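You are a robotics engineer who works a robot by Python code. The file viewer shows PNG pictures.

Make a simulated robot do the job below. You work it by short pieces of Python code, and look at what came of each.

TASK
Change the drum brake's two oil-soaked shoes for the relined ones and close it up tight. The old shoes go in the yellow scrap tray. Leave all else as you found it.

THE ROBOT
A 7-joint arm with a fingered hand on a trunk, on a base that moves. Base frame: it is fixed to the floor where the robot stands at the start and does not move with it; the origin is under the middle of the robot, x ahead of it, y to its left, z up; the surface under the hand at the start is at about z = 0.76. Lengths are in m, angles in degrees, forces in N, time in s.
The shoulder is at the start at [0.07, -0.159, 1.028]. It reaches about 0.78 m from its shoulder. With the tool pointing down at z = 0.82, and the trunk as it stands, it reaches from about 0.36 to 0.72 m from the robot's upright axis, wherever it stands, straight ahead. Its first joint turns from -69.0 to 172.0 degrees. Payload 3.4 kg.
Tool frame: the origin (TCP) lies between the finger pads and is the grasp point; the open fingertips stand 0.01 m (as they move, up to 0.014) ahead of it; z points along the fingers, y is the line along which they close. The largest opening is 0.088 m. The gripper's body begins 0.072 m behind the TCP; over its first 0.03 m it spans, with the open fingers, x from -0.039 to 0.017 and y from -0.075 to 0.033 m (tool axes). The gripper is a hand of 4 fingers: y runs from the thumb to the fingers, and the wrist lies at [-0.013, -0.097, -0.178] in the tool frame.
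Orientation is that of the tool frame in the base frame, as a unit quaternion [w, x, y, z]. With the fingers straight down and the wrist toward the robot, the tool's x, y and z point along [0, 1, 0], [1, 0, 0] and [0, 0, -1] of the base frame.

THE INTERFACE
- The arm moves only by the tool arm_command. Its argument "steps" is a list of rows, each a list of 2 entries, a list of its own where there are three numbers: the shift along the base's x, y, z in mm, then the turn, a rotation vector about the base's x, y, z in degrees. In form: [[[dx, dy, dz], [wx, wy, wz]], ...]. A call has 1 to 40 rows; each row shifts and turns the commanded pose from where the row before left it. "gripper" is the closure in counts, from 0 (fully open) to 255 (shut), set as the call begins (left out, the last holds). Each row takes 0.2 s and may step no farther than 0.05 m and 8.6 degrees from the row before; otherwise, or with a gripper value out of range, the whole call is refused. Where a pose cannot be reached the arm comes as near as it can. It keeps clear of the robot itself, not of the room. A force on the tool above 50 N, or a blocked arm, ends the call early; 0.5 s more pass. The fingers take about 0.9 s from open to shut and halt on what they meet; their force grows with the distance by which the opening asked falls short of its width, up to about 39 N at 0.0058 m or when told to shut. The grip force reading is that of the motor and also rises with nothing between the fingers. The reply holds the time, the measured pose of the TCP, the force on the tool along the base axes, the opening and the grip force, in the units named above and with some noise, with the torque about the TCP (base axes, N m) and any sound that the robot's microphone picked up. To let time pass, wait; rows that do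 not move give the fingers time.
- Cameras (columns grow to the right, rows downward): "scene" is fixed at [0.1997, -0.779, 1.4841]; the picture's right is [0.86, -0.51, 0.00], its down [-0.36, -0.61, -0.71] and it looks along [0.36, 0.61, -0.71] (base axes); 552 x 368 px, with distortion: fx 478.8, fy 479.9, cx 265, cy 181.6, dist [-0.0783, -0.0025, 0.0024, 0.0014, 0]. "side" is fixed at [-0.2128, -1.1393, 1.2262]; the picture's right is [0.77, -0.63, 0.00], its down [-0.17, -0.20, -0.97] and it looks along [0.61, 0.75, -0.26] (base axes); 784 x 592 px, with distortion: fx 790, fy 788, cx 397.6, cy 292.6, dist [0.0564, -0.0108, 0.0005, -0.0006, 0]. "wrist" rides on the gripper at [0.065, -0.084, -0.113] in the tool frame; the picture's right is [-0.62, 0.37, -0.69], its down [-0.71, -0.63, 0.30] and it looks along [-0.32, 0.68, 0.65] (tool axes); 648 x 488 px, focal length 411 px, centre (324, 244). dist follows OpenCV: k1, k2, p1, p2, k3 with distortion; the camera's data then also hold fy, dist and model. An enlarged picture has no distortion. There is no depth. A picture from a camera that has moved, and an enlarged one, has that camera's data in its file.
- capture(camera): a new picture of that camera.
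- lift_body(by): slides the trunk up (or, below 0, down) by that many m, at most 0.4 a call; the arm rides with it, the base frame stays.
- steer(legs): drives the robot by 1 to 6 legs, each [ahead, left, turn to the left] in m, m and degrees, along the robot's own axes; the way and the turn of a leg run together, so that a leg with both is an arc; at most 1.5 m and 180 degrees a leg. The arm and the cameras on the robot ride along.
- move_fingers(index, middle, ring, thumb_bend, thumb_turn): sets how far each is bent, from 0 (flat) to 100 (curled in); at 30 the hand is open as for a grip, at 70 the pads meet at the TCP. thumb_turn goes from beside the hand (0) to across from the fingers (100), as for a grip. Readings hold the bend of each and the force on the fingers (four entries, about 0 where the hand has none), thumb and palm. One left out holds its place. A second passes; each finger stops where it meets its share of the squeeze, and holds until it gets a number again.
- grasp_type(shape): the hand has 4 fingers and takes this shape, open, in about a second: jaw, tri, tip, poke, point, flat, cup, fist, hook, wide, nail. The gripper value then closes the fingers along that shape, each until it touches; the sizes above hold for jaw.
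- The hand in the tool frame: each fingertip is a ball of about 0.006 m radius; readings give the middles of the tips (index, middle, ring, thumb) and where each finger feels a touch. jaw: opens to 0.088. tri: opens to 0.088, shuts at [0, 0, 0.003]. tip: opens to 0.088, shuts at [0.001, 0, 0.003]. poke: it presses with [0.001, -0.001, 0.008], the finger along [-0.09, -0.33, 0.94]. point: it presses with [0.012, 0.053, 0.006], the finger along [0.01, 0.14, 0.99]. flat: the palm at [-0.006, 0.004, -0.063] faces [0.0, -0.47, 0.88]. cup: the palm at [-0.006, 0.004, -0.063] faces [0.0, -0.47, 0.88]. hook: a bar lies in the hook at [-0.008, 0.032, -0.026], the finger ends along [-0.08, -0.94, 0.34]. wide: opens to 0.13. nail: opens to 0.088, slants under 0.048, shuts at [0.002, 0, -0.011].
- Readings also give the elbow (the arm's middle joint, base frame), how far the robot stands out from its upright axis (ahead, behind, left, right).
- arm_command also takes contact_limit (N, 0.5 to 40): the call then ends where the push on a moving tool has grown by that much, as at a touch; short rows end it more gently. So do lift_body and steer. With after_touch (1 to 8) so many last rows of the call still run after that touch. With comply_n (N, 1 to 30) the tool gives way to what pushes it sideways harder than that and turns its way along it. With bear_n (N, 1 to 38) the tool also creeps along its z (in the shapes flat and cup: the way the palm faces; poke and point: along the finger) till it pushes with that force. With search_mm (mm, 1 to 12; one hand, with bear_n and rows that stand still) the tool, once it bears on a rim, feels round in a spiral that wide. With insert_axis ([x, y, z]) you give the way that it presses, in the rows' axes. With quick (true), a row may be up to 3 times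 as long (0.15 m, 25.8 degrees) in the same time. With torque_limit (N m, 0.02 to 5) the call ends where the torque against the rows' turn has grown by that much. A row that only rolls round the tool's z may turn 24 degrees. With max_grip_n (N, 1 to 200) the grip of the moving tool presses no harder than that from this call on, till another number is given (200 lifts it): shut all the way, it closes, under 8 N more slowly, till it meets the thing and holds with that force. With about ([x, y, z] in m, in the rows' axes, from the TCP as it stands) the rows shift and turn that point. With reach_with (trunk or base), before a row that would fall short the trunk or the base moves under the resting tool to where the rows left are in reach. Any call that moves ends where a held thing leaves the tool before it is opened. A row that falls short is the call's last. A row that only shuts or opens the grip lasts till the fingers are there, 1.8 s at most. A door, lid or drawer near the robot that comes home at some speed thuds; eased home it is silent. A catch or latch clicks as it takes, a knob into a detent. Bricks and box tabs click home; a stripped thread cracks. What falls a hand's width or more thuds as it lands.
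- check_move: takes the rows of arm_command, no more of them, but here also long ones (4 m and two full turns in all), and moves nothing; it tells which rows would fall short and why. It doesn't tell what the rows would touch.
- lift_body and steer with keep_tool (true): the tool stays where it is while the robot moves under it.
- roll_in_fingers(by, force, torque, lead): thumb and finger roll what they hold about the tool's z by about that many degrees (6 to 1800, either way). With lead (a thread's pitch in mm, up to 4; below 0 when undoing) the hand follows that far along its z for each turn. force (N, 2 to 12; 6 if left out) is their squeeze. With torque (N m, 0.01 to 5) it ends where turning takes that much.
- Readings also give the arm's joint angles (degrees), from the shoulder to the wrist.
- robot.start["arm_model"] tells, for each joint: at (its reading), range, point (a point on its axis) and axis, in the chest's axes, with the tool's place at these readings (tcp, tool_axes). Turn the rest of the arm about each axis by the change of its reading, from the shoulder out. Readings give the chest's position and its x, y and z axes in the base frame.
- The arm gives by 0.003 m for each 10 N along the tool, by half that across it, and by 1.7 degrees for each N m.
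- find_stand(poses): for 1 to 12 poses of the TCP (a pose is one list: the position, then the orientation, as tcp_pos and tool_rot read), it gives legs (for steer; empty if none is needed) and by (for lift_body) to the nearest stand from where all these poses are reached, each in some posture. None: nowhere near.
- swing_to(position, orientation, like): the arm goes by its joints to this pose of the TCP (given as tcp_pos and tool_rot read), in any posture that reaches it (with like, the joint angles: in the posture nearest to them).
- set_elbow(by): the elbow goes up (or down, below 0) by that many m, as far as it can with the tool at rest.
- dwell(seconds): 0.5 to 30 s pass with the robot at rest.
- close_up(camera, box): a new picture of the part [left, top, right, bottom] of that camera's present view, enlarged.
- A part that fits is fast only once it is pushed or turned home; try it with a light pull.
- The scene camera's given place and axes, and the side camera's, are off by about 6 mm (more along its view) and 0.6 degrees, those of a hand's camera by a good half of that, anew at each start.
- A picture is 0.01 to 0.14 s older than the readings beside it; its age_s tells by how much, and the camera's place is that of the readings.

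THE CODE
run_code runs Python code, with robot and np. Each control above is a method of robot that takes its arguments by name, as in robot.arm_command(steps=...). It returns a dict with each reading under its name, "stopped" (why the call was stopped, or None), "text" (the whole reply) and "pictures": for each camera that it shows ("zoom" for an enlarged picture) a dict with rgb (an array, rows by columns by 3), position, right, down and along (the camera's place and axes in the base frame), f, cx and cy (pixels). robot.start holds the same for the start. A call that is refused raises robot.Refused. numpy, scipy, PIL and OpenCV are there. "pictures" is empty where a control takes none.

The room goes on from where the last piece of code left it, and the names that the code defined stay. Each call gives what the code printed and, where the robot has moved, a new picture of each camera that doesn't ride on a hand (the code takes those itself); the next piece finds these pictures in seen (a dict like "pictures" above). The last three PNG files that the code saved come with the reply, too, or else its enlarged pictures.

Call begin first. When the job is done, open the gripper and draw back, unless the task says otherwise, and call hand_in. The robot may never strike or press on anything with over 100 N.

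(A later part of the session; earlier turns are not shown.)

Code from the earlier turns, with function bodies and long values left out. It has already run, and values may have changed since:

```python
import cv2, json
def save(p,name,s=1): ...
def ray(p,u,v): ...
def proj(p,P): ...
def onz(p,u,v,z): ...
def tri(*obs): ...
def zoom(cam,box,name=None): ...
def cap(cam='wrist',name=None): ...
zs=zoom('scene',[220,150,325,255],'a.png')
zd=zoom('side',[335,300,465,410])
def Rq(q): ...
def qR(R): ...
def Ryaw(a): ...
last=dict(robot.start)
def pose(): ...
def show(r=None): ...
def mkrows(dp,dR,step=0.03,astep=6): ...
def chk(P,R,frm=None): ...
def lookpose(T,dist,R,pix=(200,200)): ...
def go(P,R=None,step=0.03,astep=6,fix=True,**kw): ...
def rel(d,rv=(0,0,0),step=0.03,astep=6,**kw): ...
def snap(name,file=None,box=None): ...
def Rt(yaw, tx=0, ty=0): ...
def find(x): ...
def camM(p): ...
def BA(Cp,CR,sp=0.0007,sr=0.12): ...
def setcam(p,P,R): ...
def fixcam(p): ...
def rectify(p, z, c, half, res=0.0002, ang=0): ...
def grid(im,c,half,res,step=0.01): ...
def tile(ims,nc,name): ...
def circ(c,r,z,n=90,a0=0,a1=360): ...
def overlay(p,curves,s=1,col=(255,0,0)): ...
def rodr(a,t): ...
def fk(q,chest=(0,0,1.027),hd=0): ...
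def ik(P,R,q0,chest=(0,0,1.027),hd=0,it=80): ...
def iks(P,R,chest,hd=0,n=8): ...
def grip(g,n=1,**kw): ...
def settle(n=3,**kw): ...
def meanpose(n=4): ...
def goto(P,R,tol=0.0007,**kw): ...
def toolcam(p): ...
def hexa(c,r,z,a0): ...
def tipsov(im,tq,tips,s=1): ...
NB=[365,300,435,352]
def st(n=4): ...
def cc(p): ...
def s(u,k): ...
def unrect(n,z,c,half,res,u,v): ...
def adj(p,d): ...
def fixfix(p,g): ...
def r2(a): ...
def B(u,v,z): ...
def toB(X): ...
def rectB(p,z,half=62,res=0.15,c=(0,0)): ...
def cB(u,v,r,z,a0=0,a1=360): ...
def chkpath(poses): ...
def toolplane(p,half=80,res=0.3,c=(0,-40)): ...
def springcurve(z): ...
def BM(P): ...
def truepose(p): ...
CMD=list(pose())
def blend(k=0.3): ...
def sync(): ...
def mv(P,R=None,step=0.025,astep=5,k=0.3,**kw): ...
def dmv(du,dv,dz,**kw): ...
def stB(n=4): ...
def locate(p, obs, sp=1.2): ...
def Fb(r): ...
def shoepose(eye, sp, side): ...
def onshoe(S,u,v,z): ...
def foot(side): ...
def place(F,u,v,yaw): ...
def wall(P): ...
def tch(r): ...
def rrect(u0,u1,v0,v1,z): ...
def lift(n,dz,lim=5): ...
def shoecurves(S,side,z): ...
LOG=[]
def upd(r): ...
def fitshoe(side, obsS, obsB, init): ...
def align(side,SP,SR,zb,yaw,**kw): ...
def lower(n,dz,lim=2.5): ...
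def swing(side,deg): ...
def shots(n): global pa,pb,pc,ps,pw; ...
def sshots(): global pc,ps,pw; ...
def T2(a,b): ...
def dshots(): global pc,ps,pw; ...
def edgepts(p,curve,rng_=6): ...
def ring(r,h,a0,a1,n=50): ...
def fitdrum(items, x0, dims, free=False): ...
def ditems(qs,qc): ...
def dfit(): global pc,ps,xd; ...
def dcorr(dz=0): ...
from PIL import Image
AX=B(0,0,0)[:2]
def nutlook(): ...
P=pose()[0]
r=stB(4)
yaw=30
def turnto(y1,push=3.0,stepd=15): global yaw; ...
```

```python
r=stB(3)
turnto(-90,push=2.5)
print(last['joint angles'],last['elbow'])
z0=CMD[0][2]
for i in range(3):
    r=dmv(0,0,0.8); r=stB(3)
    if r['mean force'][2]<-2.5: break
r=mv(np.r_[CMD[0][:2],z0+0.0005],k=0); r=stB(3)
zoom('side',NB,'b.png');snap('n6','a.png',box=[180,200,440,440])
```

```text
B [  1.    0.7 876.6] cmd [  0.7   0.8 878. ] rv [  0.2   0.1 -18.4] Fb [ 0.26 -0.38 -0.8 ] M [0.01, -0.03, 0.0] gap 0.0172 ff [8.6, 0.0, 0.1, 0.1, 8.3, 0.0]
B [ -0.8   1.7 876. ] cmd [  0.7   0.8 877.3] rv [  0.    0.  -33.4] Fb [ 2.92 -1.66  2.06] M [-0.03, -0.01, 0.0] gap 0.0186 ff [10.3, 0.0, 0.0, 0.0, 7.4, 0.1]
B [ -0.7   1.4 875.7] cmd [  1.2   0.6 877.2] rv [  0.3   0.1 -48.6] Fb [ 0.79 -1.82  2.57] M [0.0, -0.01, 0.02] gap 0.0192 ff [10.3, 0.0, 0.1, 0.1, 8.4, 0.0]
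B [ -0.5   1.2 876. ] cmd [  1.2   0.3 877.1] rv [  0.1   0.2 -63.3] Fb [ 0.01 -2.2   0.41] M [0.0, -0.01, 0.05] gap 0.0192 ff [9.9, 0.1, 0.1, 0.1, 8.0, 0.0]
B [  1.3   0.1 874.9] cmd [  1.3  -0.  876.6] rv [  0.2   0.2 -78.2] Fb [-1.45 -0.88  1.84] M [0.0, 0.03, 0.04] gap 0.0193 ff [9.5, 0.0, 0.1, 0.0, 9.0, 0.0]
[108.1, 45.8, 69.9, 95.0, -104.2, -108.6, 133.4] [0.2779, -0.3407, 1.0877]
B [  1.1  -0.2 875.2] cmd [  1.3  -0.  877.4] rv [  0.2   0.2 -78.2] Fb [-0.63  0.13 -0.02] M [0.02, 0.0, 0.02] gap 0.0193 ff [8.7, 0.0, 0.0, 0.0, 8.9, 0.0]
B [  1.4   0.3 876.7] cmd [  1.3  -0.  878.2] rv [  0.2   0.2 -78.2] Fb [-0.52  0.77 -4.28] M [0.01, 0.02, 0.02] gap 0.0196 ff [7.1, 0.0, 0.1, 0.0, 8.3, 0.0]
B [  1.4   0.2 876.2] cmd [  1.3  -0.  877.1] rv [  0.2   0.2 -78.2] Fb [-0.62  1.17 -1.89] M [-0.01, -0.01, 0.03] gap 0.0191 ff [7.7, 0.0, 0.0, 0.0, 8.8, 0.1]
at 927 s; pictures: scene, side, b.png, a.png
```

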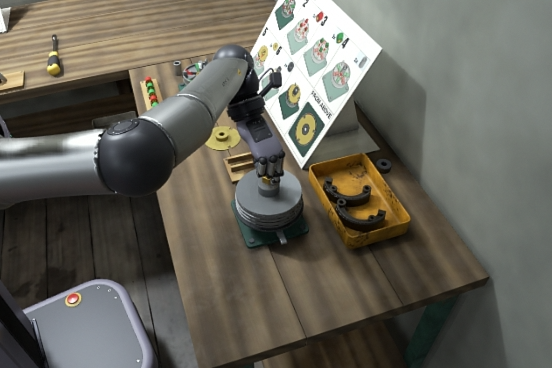

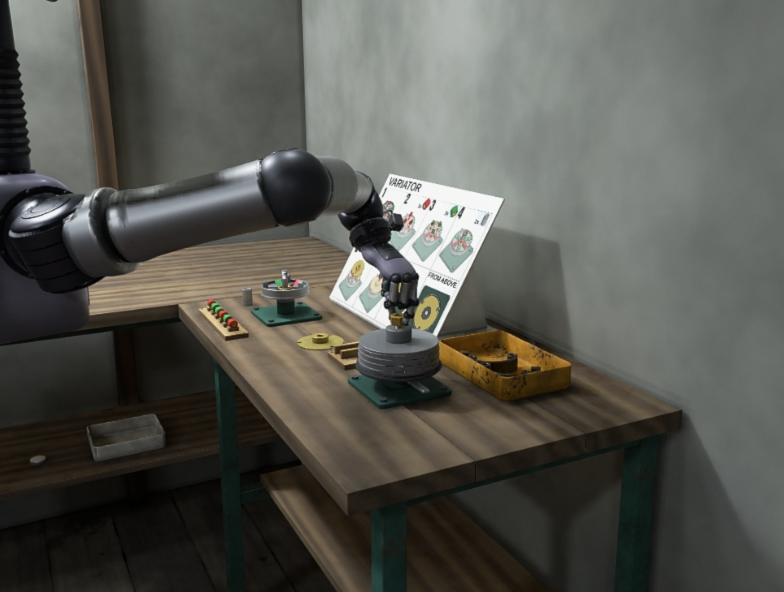

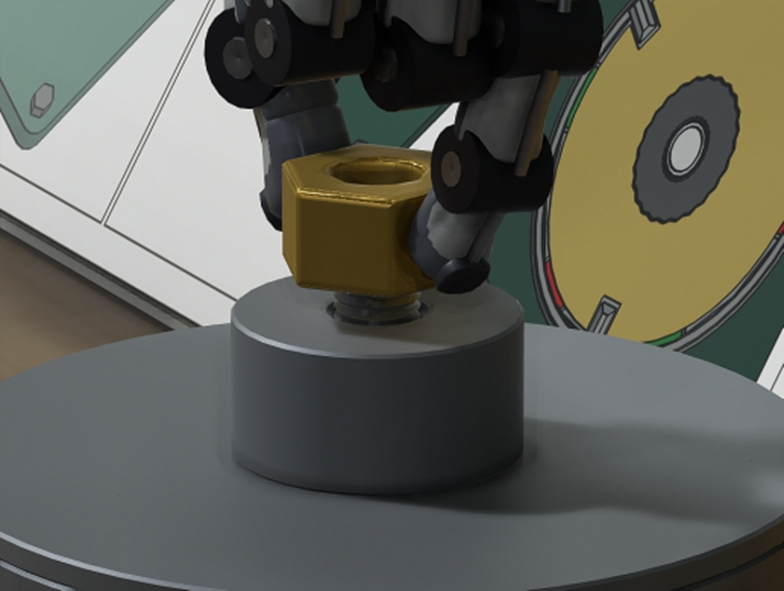

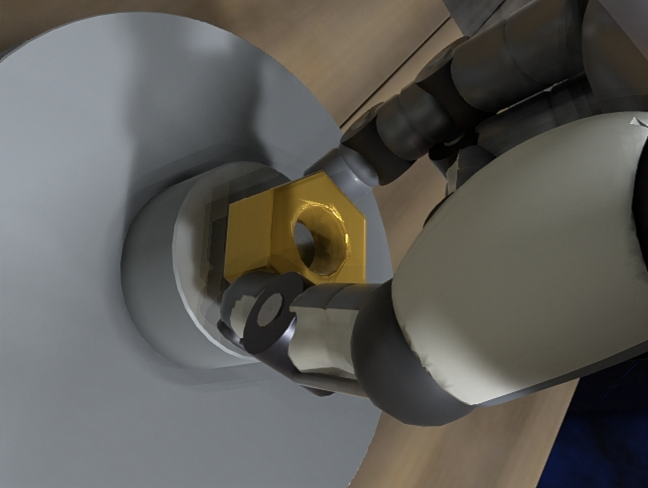

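```python
r=dmv(0,0,-0.5); r=grip(140,3); r=stB(2)
yaw=30
r=mv((0.5104,-0.2488,0.8775),Ryaw(30),astep=8,k=0.5); r=mv((0.5104,-0.2488,0.8775),Ryaw(30),k=0.5); r=stB(3)
r=upd(robot.roll_in_fingers(by=720,force=9,torque=0.25,lead=1.5)); print(r['text']); sync()
zoom('side',NB,'b.png');snap('n6','a.png',box=[180,200,440,440])
```

```text
B [ -0.   -0.3 876.6] cmd [  1.3  -0.  876.6] rv [  0.2   0.2 -78.2] Fb [-0.01  0.11  0.06] M [0.0, -0.02, 0.0] gap 0.0387 ff [0.1, 0.1, 0.0, 0.0, 0.0, 0.0]
B [  1.6  -0.7 877.9] cmd [  0.9  -0.2 877.6] rv [ 0.2 -0.  41.4] Fb [ 0.05  0.   -0.01] M [-0.01, -0.01, 0.03] gap 0.0387 ff [0.0, 0.1, 0.0, 0.0, 0.1, 0.1]
time_s: 972.2
tcp_pos: [0.5111, -0.249, 0.8756]
tool_rot: [-0.001, 0.501, 0.865, 0.001]
force: [0.6, 0.1, -0.4]
mean force: [0.46, 0.36, 0.24]
moment: [-0.02, 0.01, -0.02]
finger_gap: 0.0265
grasp_force: 0.1
shape: tip
bend: [57.0, 95.0, 97.0, 60.0, 100.0]
finger forces: [0.2, 0.1, 0.0, 0.0, 0.0, 0.0]
fingertips: [[0.0051, 0.0197, 0.0034], [-0.0071, -0.0035, -0.0422], [-0.0207, -0.0057, -0.0495], [-0.0054, -0.0192, 0.0037]]
joint angles: [125.5, 73.5, 52.8, 105.4, -80.4, -47.9, -2.0]
elbow: [0.1622, -0.4226, 1.0766]
trunk travel left (down, up): [-0.655, 0.185]
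robot x, y, heading: [0.0004, -0.0007, -0.0]
stands out: [0.554, 0.225, 0.225, 0.491]
chest position: [-0.0002, -0.0014, 1.0328]
chest axes: [[1.0, 0.0, -0.0004], [0.0, 1.0, 0.0017], [0.0004, -0.0017, 1.0]]
fingers rolled: 723.0
strokes: 17
at 972 s; pictures: scene, side, b.png, a.png
```

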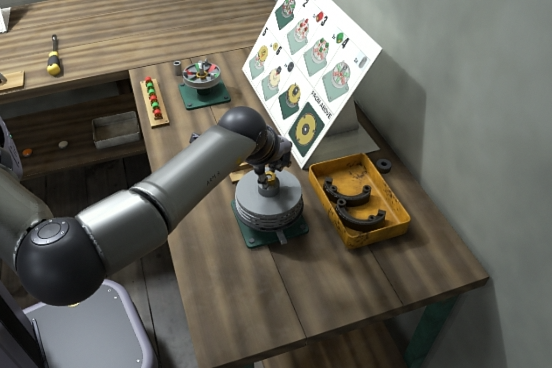

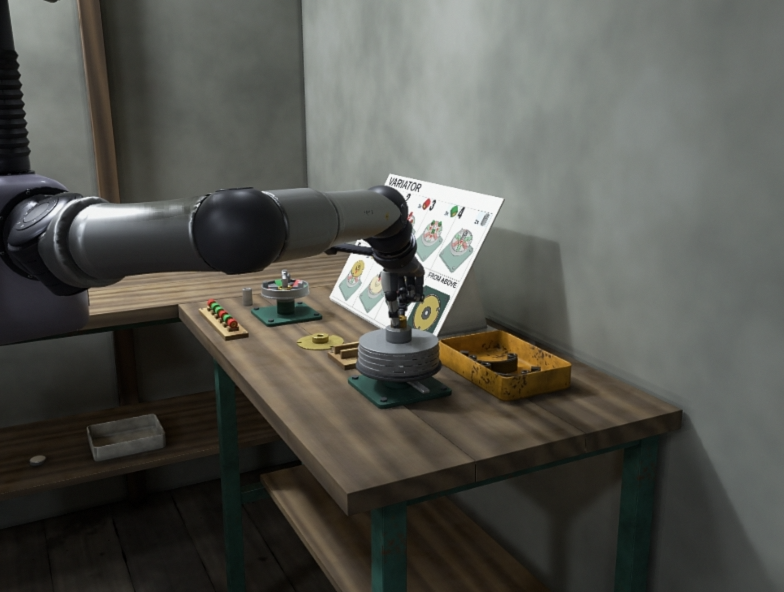

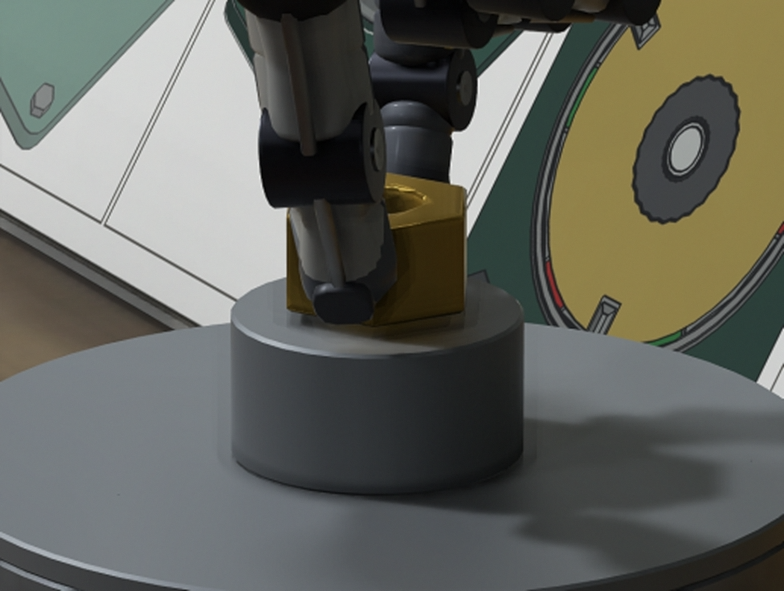

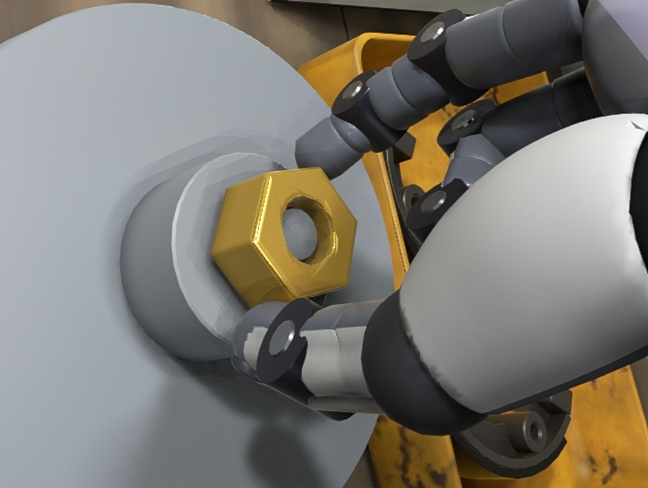

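```python
r=mv((0.5102,-0.2490,0.8738),Ryaw(30),k=0.5); r=stB(3)
r=upd(robot.roll_in_fingers(by=900,force=10,torque=0.15,lead=1.5)); print(r['text']); sync()
zoom('side',NB,'b.png');snap('n6','a.png',box=[180,200,440,440])
```

```text
B [  0.4   0.9 872.8] cmd [  0.3   0.5 873.3] rv [-0.3 -0.2 41.9] Fb [ 0.03  0.2  -0.39] M [-0.01, 0.02, 0.0] gap 0.0261 ff [0.1, 0.0, 0.0, 0.0, 0.0, 0.0]
time_s: 1035.3
tcp_pos: [0.5013, -0.2293, 0.8712]
tool_rot: [-0.001, -0.512, 0.859, -0.005]
force: [0.0, 1.0, 0.2]
mean force: [0.77, 0.68, 0.01]
moment: [0.01, -0.01, 0.03]
finger_gap: 0.0003
grasp_force: 9.2
shape: tip
bend: [70.0, 97.0, 98.0, 70.0, 100.0]
finger forces: [0.0, 0.0, 0.0, 0.0, 0.1, 0.1]
fingertips: [[0.0018, 0.0026, 0.0031], [-0.007, -0.0025, -0.0437], [-0.0204, -0.0048, -0.0515], [-0.0022, -0.0048, 0.0035]]
joint angles: [106.8, -13.8, -59.1, 56.4, 56.4, -114.4, 172.9]
elbow: [0.3367, -0.114, 1.1003]
trunk travel left (down, up): [-0.654, 0.186]
robot x, y, heading: [0.0004, -0.0007, -0.0]
stands out: [0.653, 0.225, 0.225, 0.354]
chest position: [0.0015, -0.0013, 1.0302]
chest axes: [[1.0, 0.0, -0.001], [0.0, 1.0, 0.0007], [0.001, -0.0007, 1.0]]
fingers rolled: 553.0
strokes: 13
stopped: the grip shut on nothing
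at 1036 s; pictures: scene, side, b.png, a.png
```

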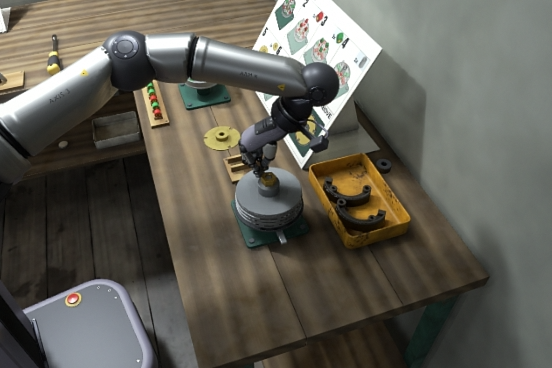

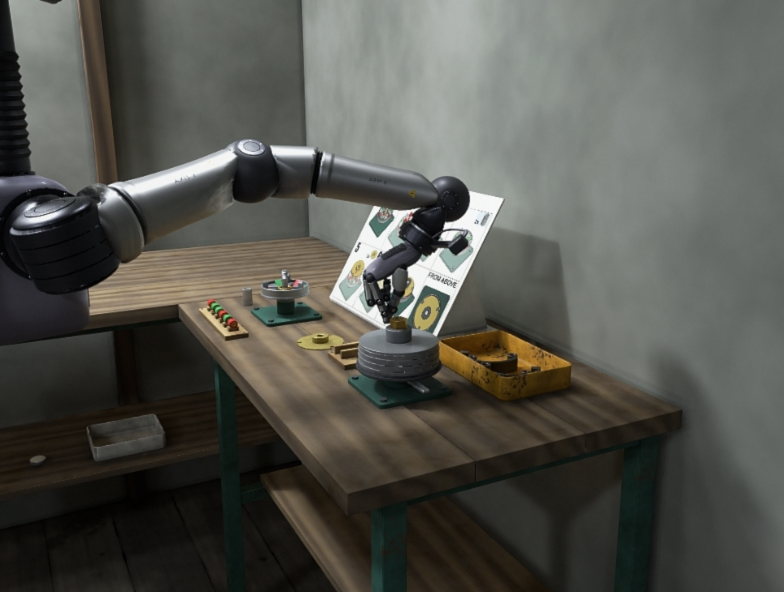

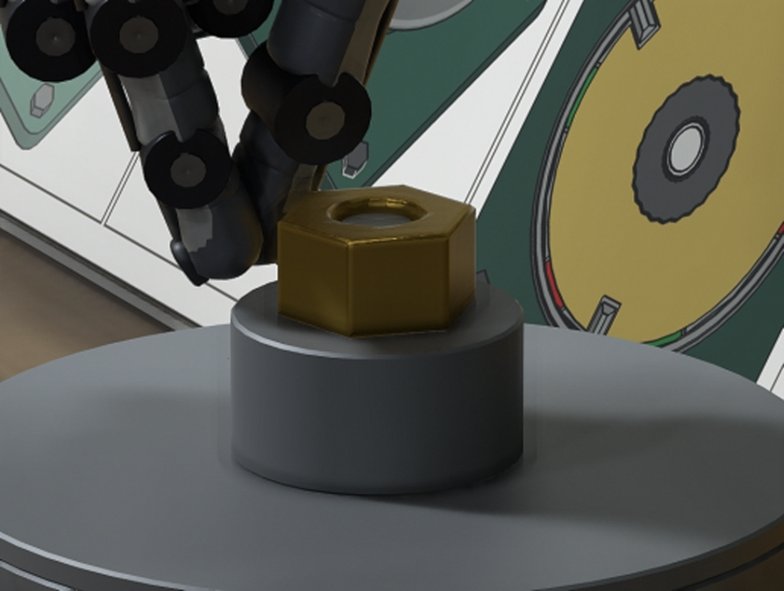

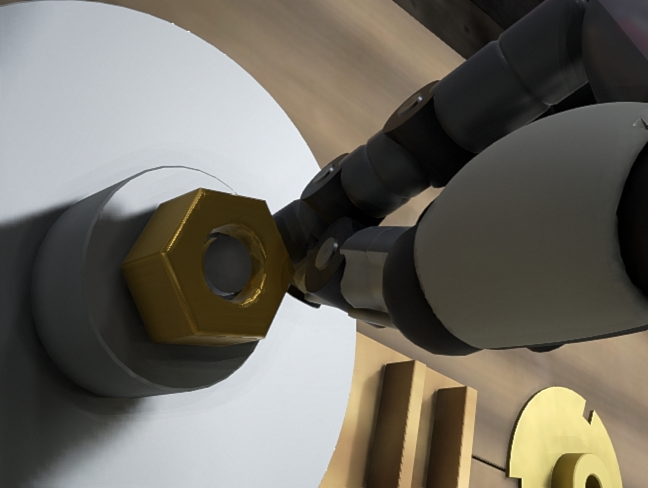

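```python
sync(); P,R=pose()
print(chkpath([(P+[-0.002,0.004,0.0],R),(P+[-0.002,0.004,0.07],R)]))
r=mv(P+[-0.002,0.004,0.002],step=0.002,contact_limit=3)
r=mv(P+[-0.004,0.006,0.07],step=0.012,contact_limit=5); r=stB(2); print(r['joint angles'],r['elbow'])
a=zoom('side',[335,300,465,410])
tile([zd['rgb'],a['rgb']],2,'a.png')
def g8(x): return cv2.GaussianBlur(cv2.cvtColor(x.astype(np.uint8),cv2.COLOR_RGB2GRAY),(0,0),1).astype(float)
ims=[]
for cam in ('scene','side'):
    p=cap(cam); d=np.abs(g8(p['rgb'])-g8(robot.start['pictures'][cam]['rgb'])); 
    Image.fromarray(np.clip(d*3,0,255).astype(np.uint8)).save('b.png' if cam=='scene' else 'c.png')
```

```text
would fall short: row 2 (row 2: joint 6, 7 at its end (1 is at the shoulder); short by 0.059 m and 0.0 degrees; another posture of the arm reaches the last pose; with reach_with the robot looks for a place from which the rows are in reach)
OFF 0.06546984038471457 ['out of reach, approached as far as the arm can: row 1 (row 1: joint 6, 7 at its end (1 is at the shoulder); short by 0.01 m and 0.0 degrees)']
B [-15.4  20.5 875.8] cmd [-15.4  20.5 875.8] rv [ -0.4   0.7 163.2] Fb [-0.11  0.04  0.08] M [0.02, 0.0, 0.02] gap 0.0003 ff [0.0, 0.0, 0.0, 0.0, 0.0, 0.0]
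[107.6, -14.6, -59.0, 57.7, 56.2, -114.5, 172.7] [0.3388, -0.1126, 1.1018]
at 1043 s; pictures: scene, side, a.png, b.png, c.png
```

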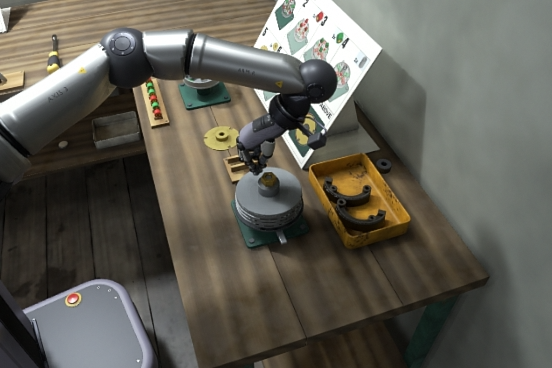

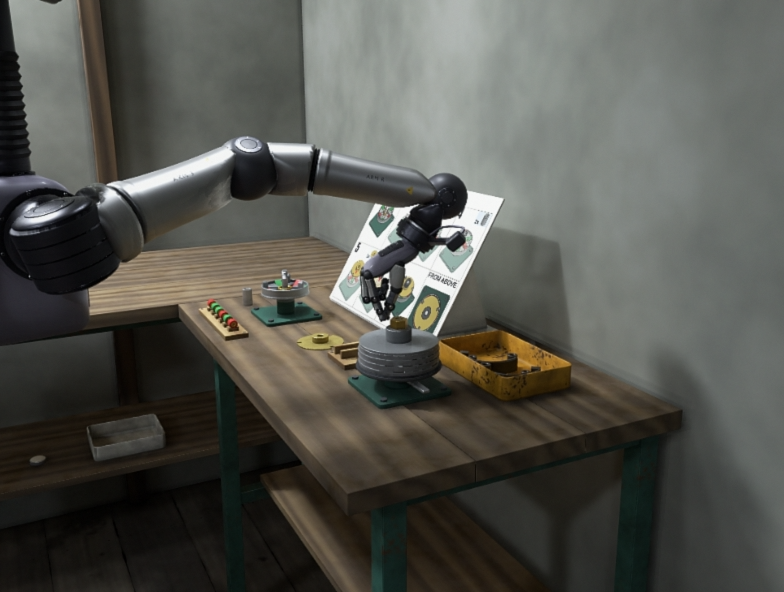

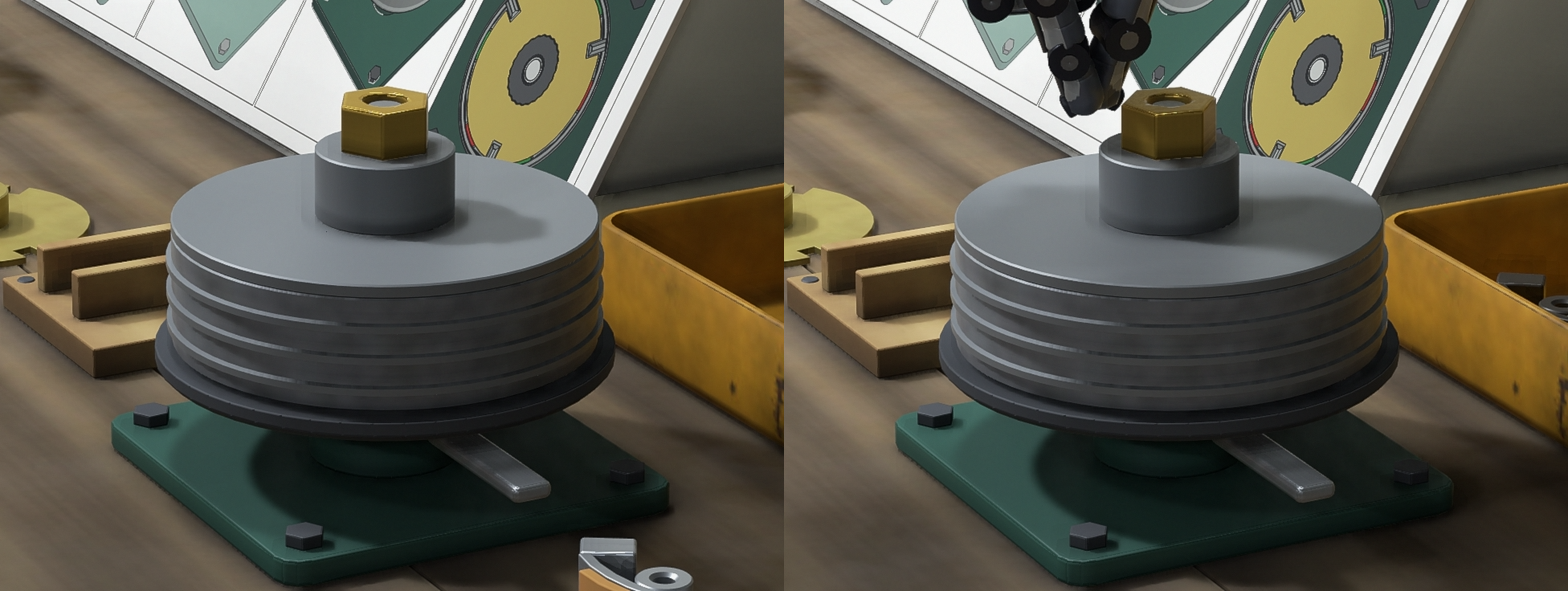

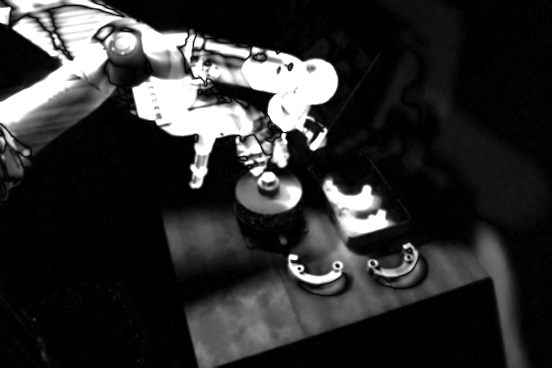

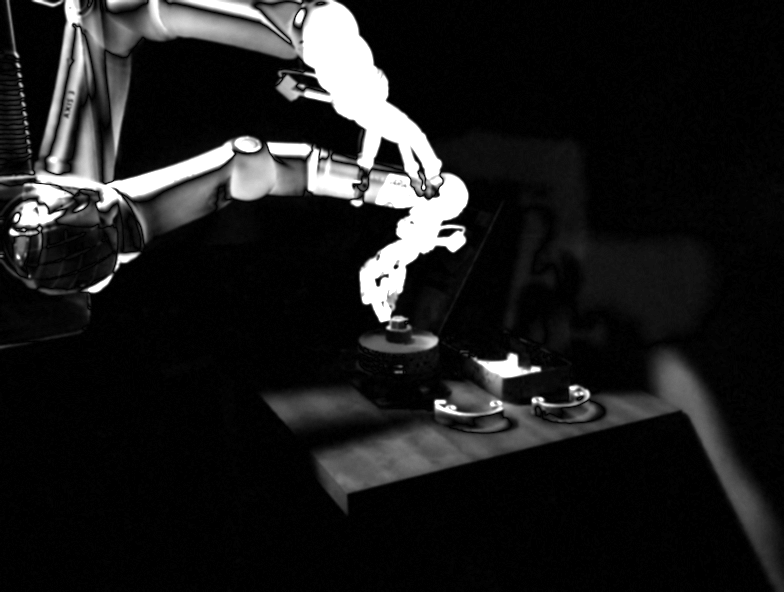

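```python
r=upd(robot.lift_body(by=0.14)); print(r['stopped']); sync(); print(pose()[0], r['joint angles'])
P=pose()[0]
print(chkpath([(P,Ryaw(y)) for y in (180,210,240,270,300,330,360,390)]))
```

```text
None
[ 0.4993 -0.227   1.0149] [107.0, -15.0, -60.4, 57.8, 57.2, -115.0, 172.2]
every row is in reach
at 1045 s; pictures: scene, side
```

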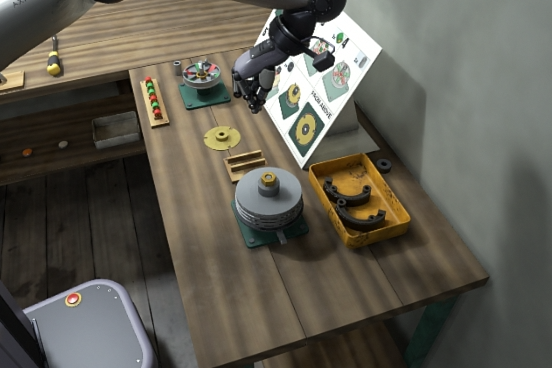

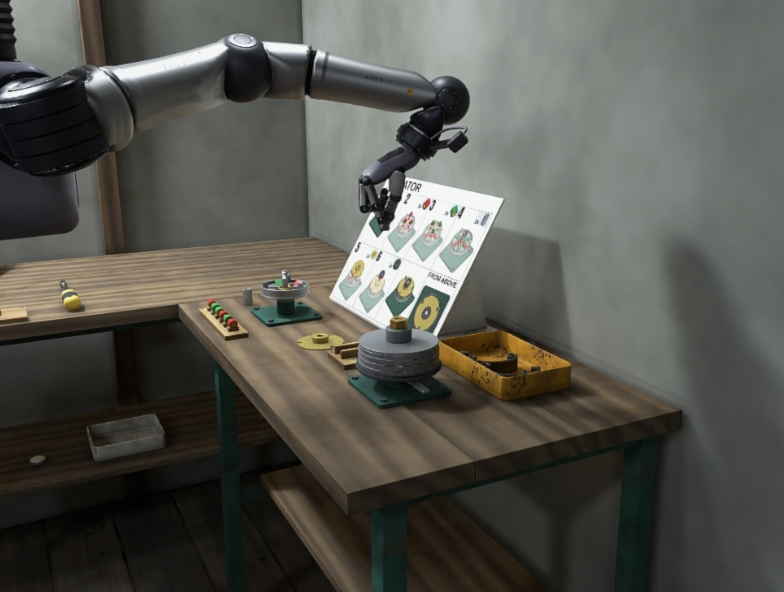

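```python
r=grip(130,3)
for y in (180,210,240,270,300,330,360,390):
    r=mv(P,Ryaw(y),astep=6,k=0); print(y,r['tcp_pos'],r['joint angles'],r['elbow'])
    if r['stopped']: break
print(r['text'])
```

```text
180 [0.5002, -0.2254, 1.0169] [113.9, -14.6, -42.5, 57.5, 30.6, -106.2, 154.2] [0.3262, -0.1071, 1.2639]
210 [0.4998, -0.2255, 1.0159] [124.3, -13.3, -22.0, 67.4, 3.2, -90.9, 139.8] [0.3122, -0.1035, 1.3043]
240 [0.4988, -0.2263, 1.0159] [134.6, -11.3, -8.1, 82.7, -18.6, -73.2, 128.5] [0.285, -0.1088, 1.3455]
270 [0.4986, -0.2264, 1.0154] [143.4, -12.3, -4.7, 98.4, -31.7, -52.0, 114.4] [0.2568, -0.1012, 1.3769]
300 [0.4994, -0.2254, 1.016] [150.7, -10.0, -4.4, 111.2, -46.7, -30.0, 101.7] [0.2262, -0.1113, 1.3986]
330 [0.499, -0.2261, 1.0168] [154.2, -7.3, -9.7, 119.0, -62.1, -6.2, 87.6] [0.2134, -0.1295, 1.4101]
360 [0.4983, -0.2267, 1.0148] [154.5, 1.3, -14.6, 118.5, -88.9, 12.2, 80.5] [0.2135, -0.1712, 1.4101]
390 [0.4996, -0.2268, 1.0154] [150.5, 5.9, -19.6, 110.4, -110.2, 33.8, 72.6] [0.2336, -0.197, 1.3986]
time_s: 1061.8
tcp_pos: [0.4996, -0.2268, 1.0154]
tool_rot: [-0.001, 0.5, 0.866, -0.001]
force: [0.9, 0.1, 0.1]
moment: [-0.01, 0.01, 0.0]
finger_gap: 0.0427
grasp_force: 0.1
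shape: tip
bend: [50.0, 93.0, 95.0, 52.0, 100.0]
finger forces: [0.1, 0.0, 0.0, 0.0, 0.0, 0.0]
fingertips: [[-0.0008, 0.0269, 0.003], [-0.0073, -0.0032, -0.0395], [-0.0209, -0.0062, -0.0459], [0.0003, -0.0289, 0.002]]
joint angles: [150.5, 5.9, -19.6, 110.4, -110.2, 33.8, 72.6]
elbow: [0.2336, -0.197, 1.3986]
joints allow a turn about the tool's z of: [230.0, -170.0]
trunk travel left (down, up): [-0.794, 0.046]
robot x, y, heading: [0.0004, -0.0007, -0.0]
stands out: [0.543, 0.225, 0.225, 0.334]
chest position: [0.0002, -0.0006, 1.1714]
chest axes: [[1.0, 0.0, -0.0006], [0.0, 1.0, 0.0012], [0.0006, -0.0012, 1.0]]
at 1062 s; pictures: scene, side
```

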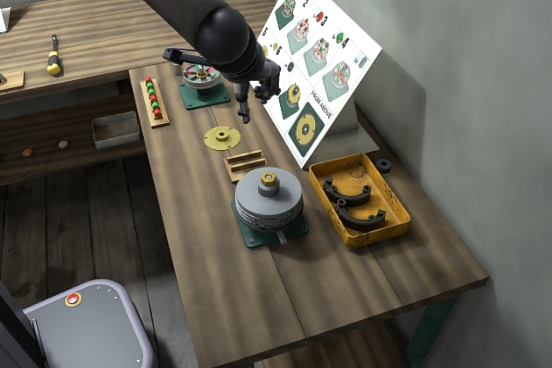

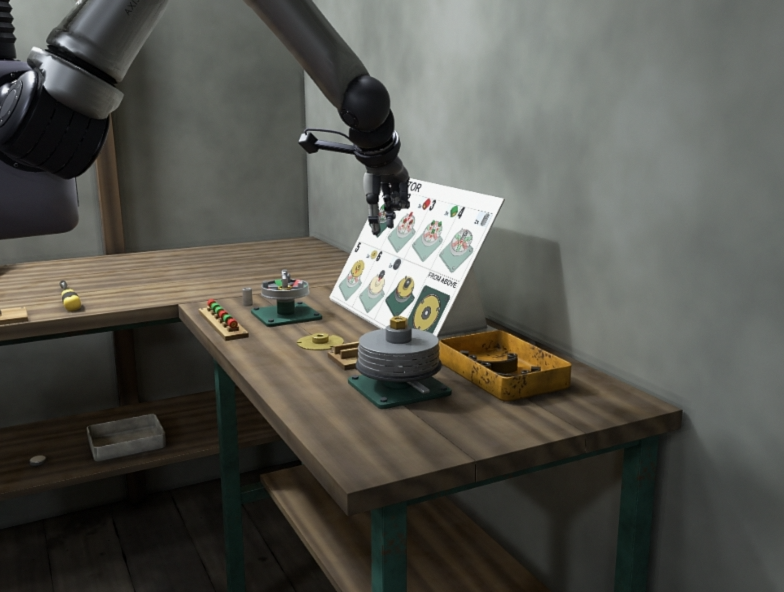

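```python
ps=zoom('side',[380,308,420,338],'a.png'); pc=zoom('scene',[252,166,286,190],'b.png')
def crop(p,box,k): 
    return cv2.resize(p['rgb'][box[1]:box[3],box[0]:box[2]].astype(np.uint8),None,fx=k,fy=k,interpolation=cv2.INTER_CUBIC)
a=zoom('side',[335,300,465,410]); b=zoom('scene',[220,150,325,255])
print(zs['rgb'].shape,b['rgb'].shape)
im1=np.hstack([crop(zd,(305,70,465,180),4),crop(a,(305,70,465,180),4)])
im2=np.hstack([crop(zs,(182,65,342,175),4),crop(b,(182,65,342,175),4)])
Image.fromarray(np.vstack([im1,im2])).save('c.png')
```

```text
(372, 552, 3) (372, 552, 3)
at 1062 s; pictures: a.png, b.png, c.png
```

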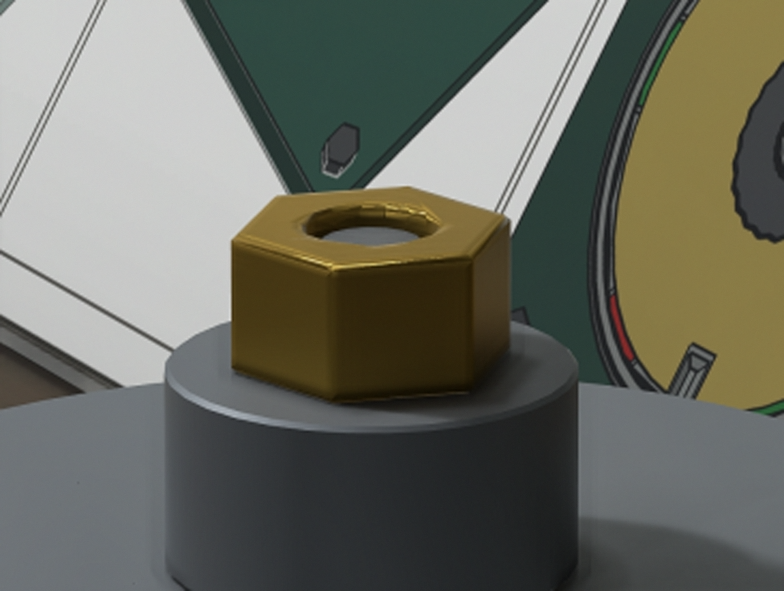

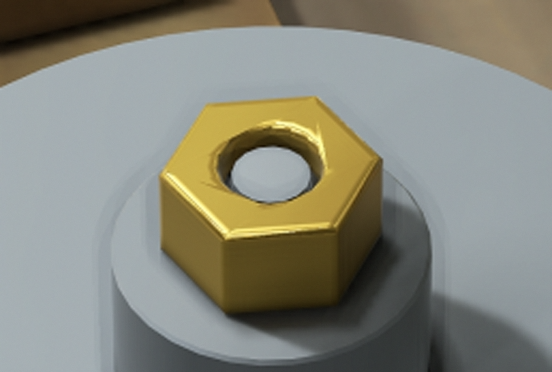

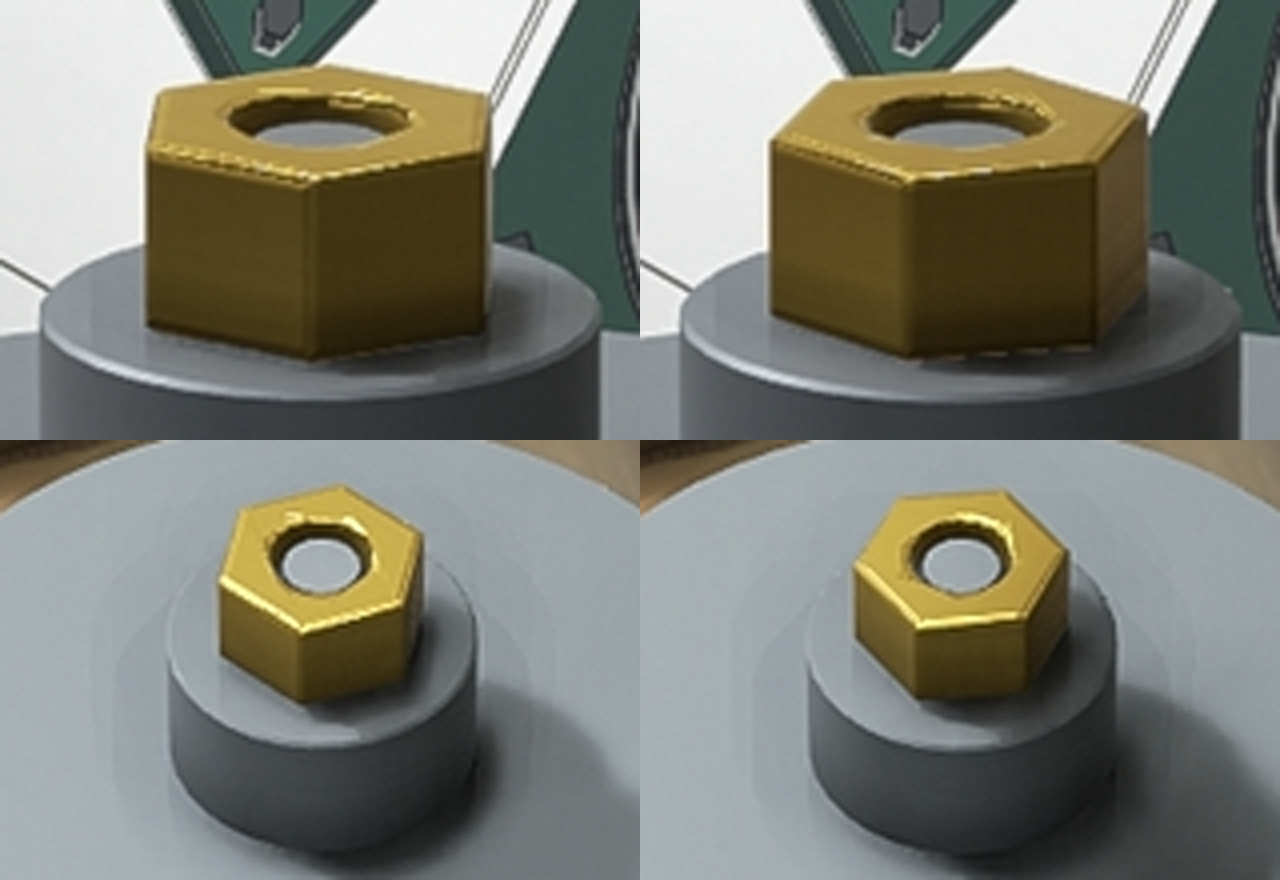

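```python
q=fixfix(pc,'scene')
C=np.array([onz(q,u,v,0.8735) for u,v in [(205,103),(316,97),(382,158),(334,230),(224,238),(161,174)]])
c=C.mean(0);an=np.degrees(np.arctan2(*(C-c)[:,1::-1].T));print(c,np.linalg.norm(C-c,axis=1),an,np.mean((an-30+30)%60-30))
fl=np.mean((an-30+30)%60-30)
yaw=fl+ (0 if fl>-10 else 60)
print(yaw, chkpath([((0.51,-0.249,1.0),Ryaw(yaw)),((0.51,-0.249,0.872),Ryaw(yaw)),((0.51,-0.249,0.872),Ryaw(yaw-60))]))
r=mv((0.51,-0.249,1.015),Ryaw(yaw))
r=upd(robot.lift_body(by=-0.10)); sync()
r=mv((0.51,-0.249,0.895),Ryaw(yaw),step=0.008); r=stB(3); print(r['joint angles'])
p=snap('n7',box=[180,200,440,440]); qw=fixcam(p)
Image.fromarray(overlay(qw,[hexa(AX,0.0133,0.8735,fl+30),circ(AX,0.0195,0.860)],1)).save('a.png')
```

```text
[ 0.51   -0.2485  0.8735] [0.0137 0.0134 0.0137 0.0134 0.0135 0.0134] [  95.5207   34.5502  -24.6188  -85.3979 -144.9777  155.1611] 5.039612876320426
5.039612876320426 every row is in reach
B [ -0.2   0.5 893.3] cmd [ -0.1   0.1 894.4] rv [ 0.1  0.2 16.2] Fb [-0.18  0.18  0.04] M [0.0, 0.02, -0.04] gap 0.0427 ff [0.0, 0.0, 0.1, 0.0, 0.0, 0.0]
[149.1, 6.6, -16.6, 113.5, -89.9, 15.5, 73.5]
at 1067 s; pictures: scene, side, a.png
```

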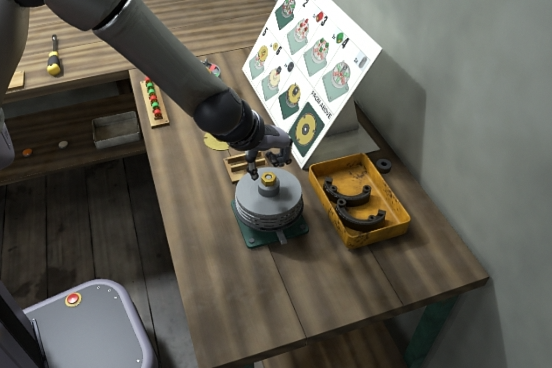

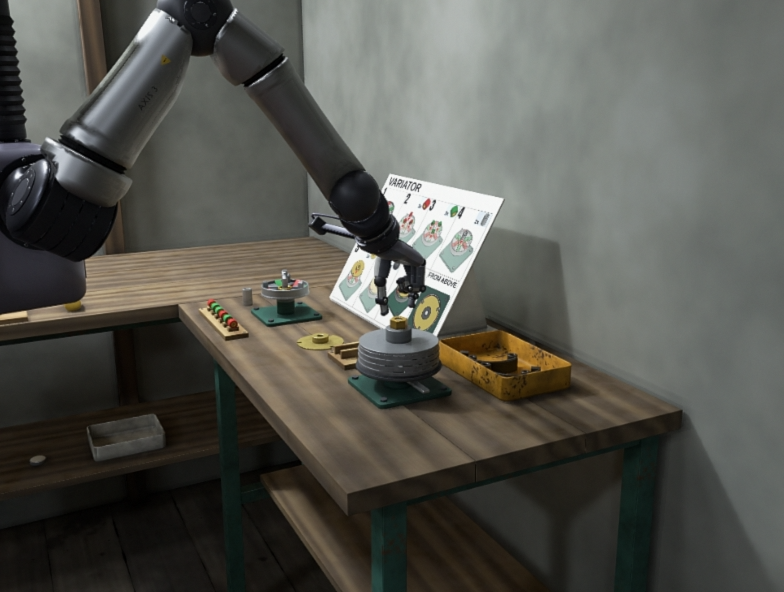

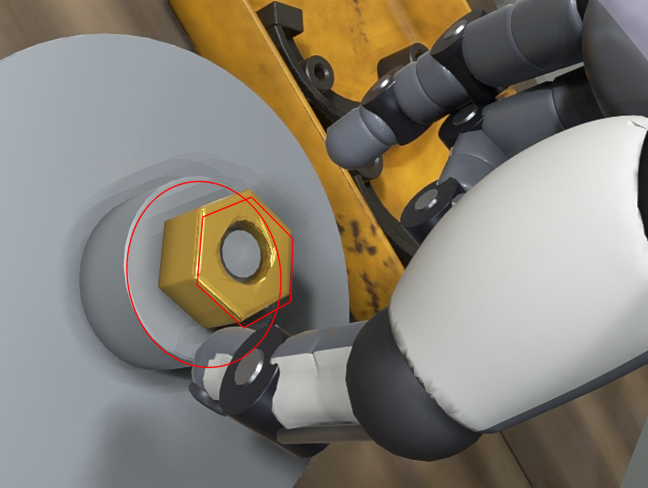

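```python
C=np.array([onz(qw,u,v,0.8735) for u,v in [(247,191),(290,233),(288,295),(243,321),(194,279),(199,211)]])
c=C.mean(0);print(c)
r=mv((c[0]+0.0003,c[1],0.8722),Ryaw(yaw),step=0.005,contact_limit=3,k=0.5); r=stB(2)
r=grip(165,2); r=grip(255,1,max_grip_n=28); r=stB(4); print(tch(r))
def nutang(z=0.8735):
    return zoom('side',[380,308,420,338])['rgb']
ims=[nutang()]
for i in range(8):
    F=np.array(r['mean force']); dP=np.clip(0.1*F,-0.3,0.3)*(np.abs(F)>1)*1e-3
    yaw-=4
    r=mv(CMD[0]+dP,Ryaw(yaw),astep=2,k=0); r=stB(3); print('   ',tch(r))
    if i%2: ims.append(nutang())
    if r['stopped'] or abs(r['moment'][2])>0.35 or r['finger forces'][4]<5: break
ims.append(nutang())
tile([cv2.resize(i.astype(np.uint8),None,fx=.6,fy=.6) for i in ims],3,'a.png')
snap('n8','b.png',box=[180,200,440,440])
```

```text
[ 0.5104 -0.2478  0.8735]
B [  0.8   2.1 873.1] cmd [  0.7   1.8 872.7] rv [ 0.1  0.2 16.2] Fb [-0.04  0.07  0.1 ] M [0.0, 0.01, 0.01] gap 0.0427 ff [0.0, 0.1, 0.0, 0.0, 0.1, 0.1]
B [  0.6   2.2 872.8] cmd [  0.7   1.8 872.7] rv [ 0.2  0.3 16.2] Fb [-1.2   0.21 -0.34] M [0.03, -0.04, 0.02] gap 0.0139 ff [27.0, 0.0, 0.0, 0.1, 28.4, 0.1]
[[0.1, 11.1, 2.4], None, None, [-0.3, -13.2, 1.8]]
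B [  0.4   2.4 872.7] cmd [  0.6   1.8 872.7] rv [ 0.4 -0.3 12.8] Fb [-1.85  2.63 -0.17] M [0.0, 0.0, 0.05] gap 0.0138 ff [27.3, 0.1, 0.0, 0.0, 28.8, 0.0]
    [[0.1, 10.4, 2.0], None, None, [-1.3, -13.3, 1.7]]
B [ -0.2   1.9 872.2] cmd [  0.4   2.  872.7] rv [ 0.2 -0.   9. ] Fb [-1.64  2.72  0.09] M [0.04, 0.01, 0.11] gap 0.0142 ff [27.7, 0.0, 0.1, 0.0, 28.4, 0.0]
    [[0.0, 11.1, 2.8], None, None, [-2.8, -13.2, 1.4]]
B [ -0.4   2.4 872.1] cmd [  0.2   2.3 872.7] rv [ 0.2 -0.   5.1] Fb [-0.28 -0.92  0.03] M [-0.03, -0.01, 0.22] gap 0.0142 ff [28.9, 0.0, 0.0, 0.0, 29.4, 0.0]
    [[-0.5, 11.5, 3.6], None, None, [-2.1, -11.8, 2.3]]
B [ -0.3   2.3 872.2] cmd [  0.2   2.3 872.7] rv [ 0.3 -0.   1.3] Fb [-0.15 -1.47 -0.14] M [-0.03, 0.0, 0.31] gap 0.0137 ff [29.4, 0.0, 0.0, 0.0, 29.8, 0.0]
    [[0.3, 11.1, 3.3], None, None, [-1.6, -13.1, 2.5]]
B [ -0.1   2.  872.2] cmd [  0.2   2.2 872.7] rv [ 0.1 -0.3 -2.5] Fb [ 0.21 -1.91  0.02] M [-0.01, 0.01, 0.35] gap 0.0137 ff [29.4, 0.0, 0.1, 0.1, 30.1, 0.0]
    [[0.2, 12.3, 2.7], None, None, [-0.9, -12.9, 1.4]]
B [  0.    1.9 872.2] cmd [  0.3   2.  872.7] rv [ 0.4 -0.1 -6.5] Fb [-0.26 -1.4   0.43] M [0.0, 0.02, 0.38] gap 0.0137 ff [30.1, 0.1, 0.0, 0.0, 30.2, 0.0]
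    [[-0.6, 11.4, 3.1], None, None, [-1.8, -12.3, 2.0]]
at 1082 s; pictures: scene, side, a.png, b.png
```

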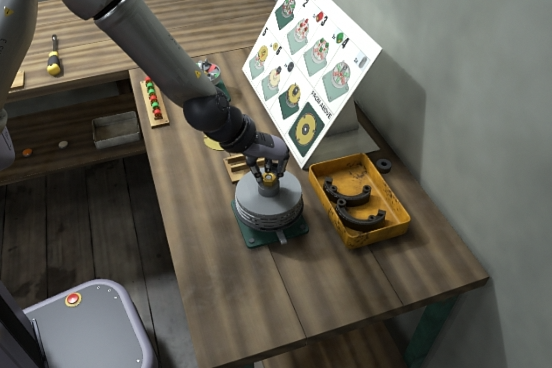

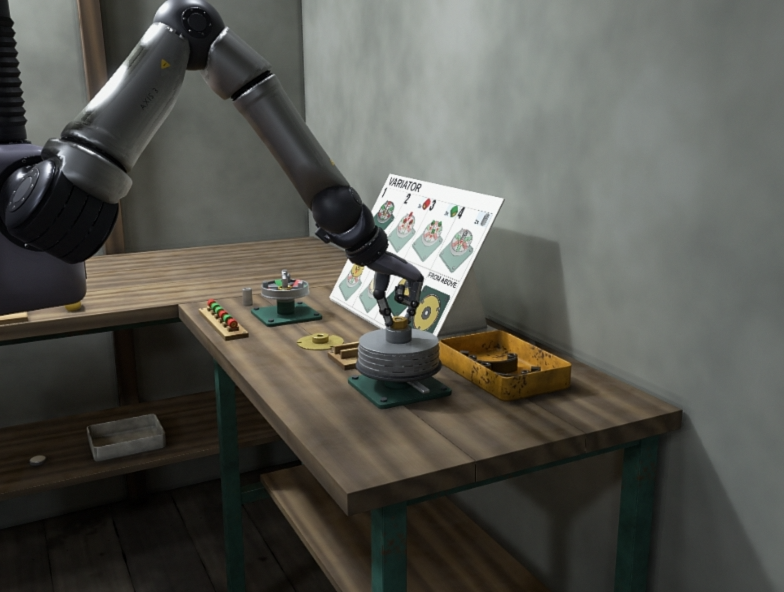

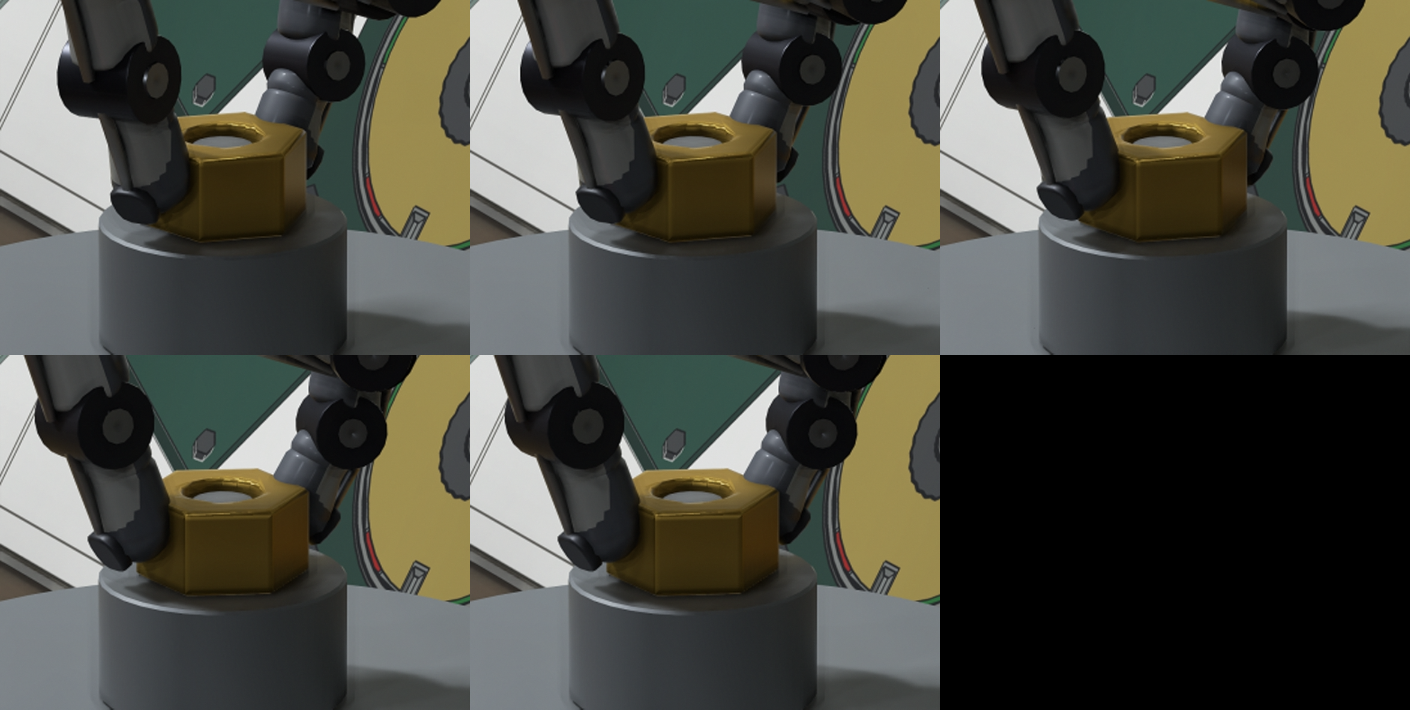

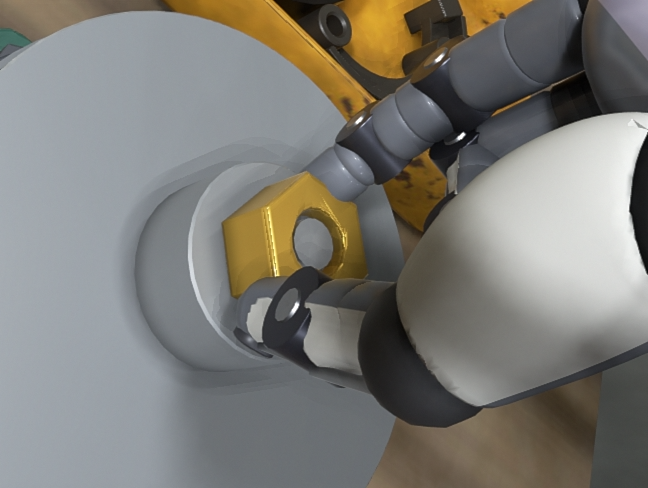

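```python
print(len(LOG))
for t in LOG:
    if 'rolled' in t or 'sound' in t or 'heard' in t:
        print([l for l in t.split('\n') if l.startswith(('time_s','moment','fingers rolled','strokes','stopped','sound','heard','tool_rot','grasp_force')) or 'sound' in l or 'torque' in l])
```

```text
321
['time_s: 972.2', 'tool_rot: [-0.001, 0.501, 0.865, 0.001]', 'moment: [-0.02, 0.01, -0.02]', 'grasp_force: 0.1', 'fingers rolled: 723.0', 'strokes: 17']
['time_s: 1035.3', 'tool_rot: [-0.001, -0.512, 0.859, -0.005]', 'moment: [0.01, -0.01, 0.03]', 'grasp_force: 9.2', 'fingers rolled: 553.0', 'strokes: 13', 'stopped: the grip shut on nothing']
at 1082 s; pictures: none, as the robot has not moved
```

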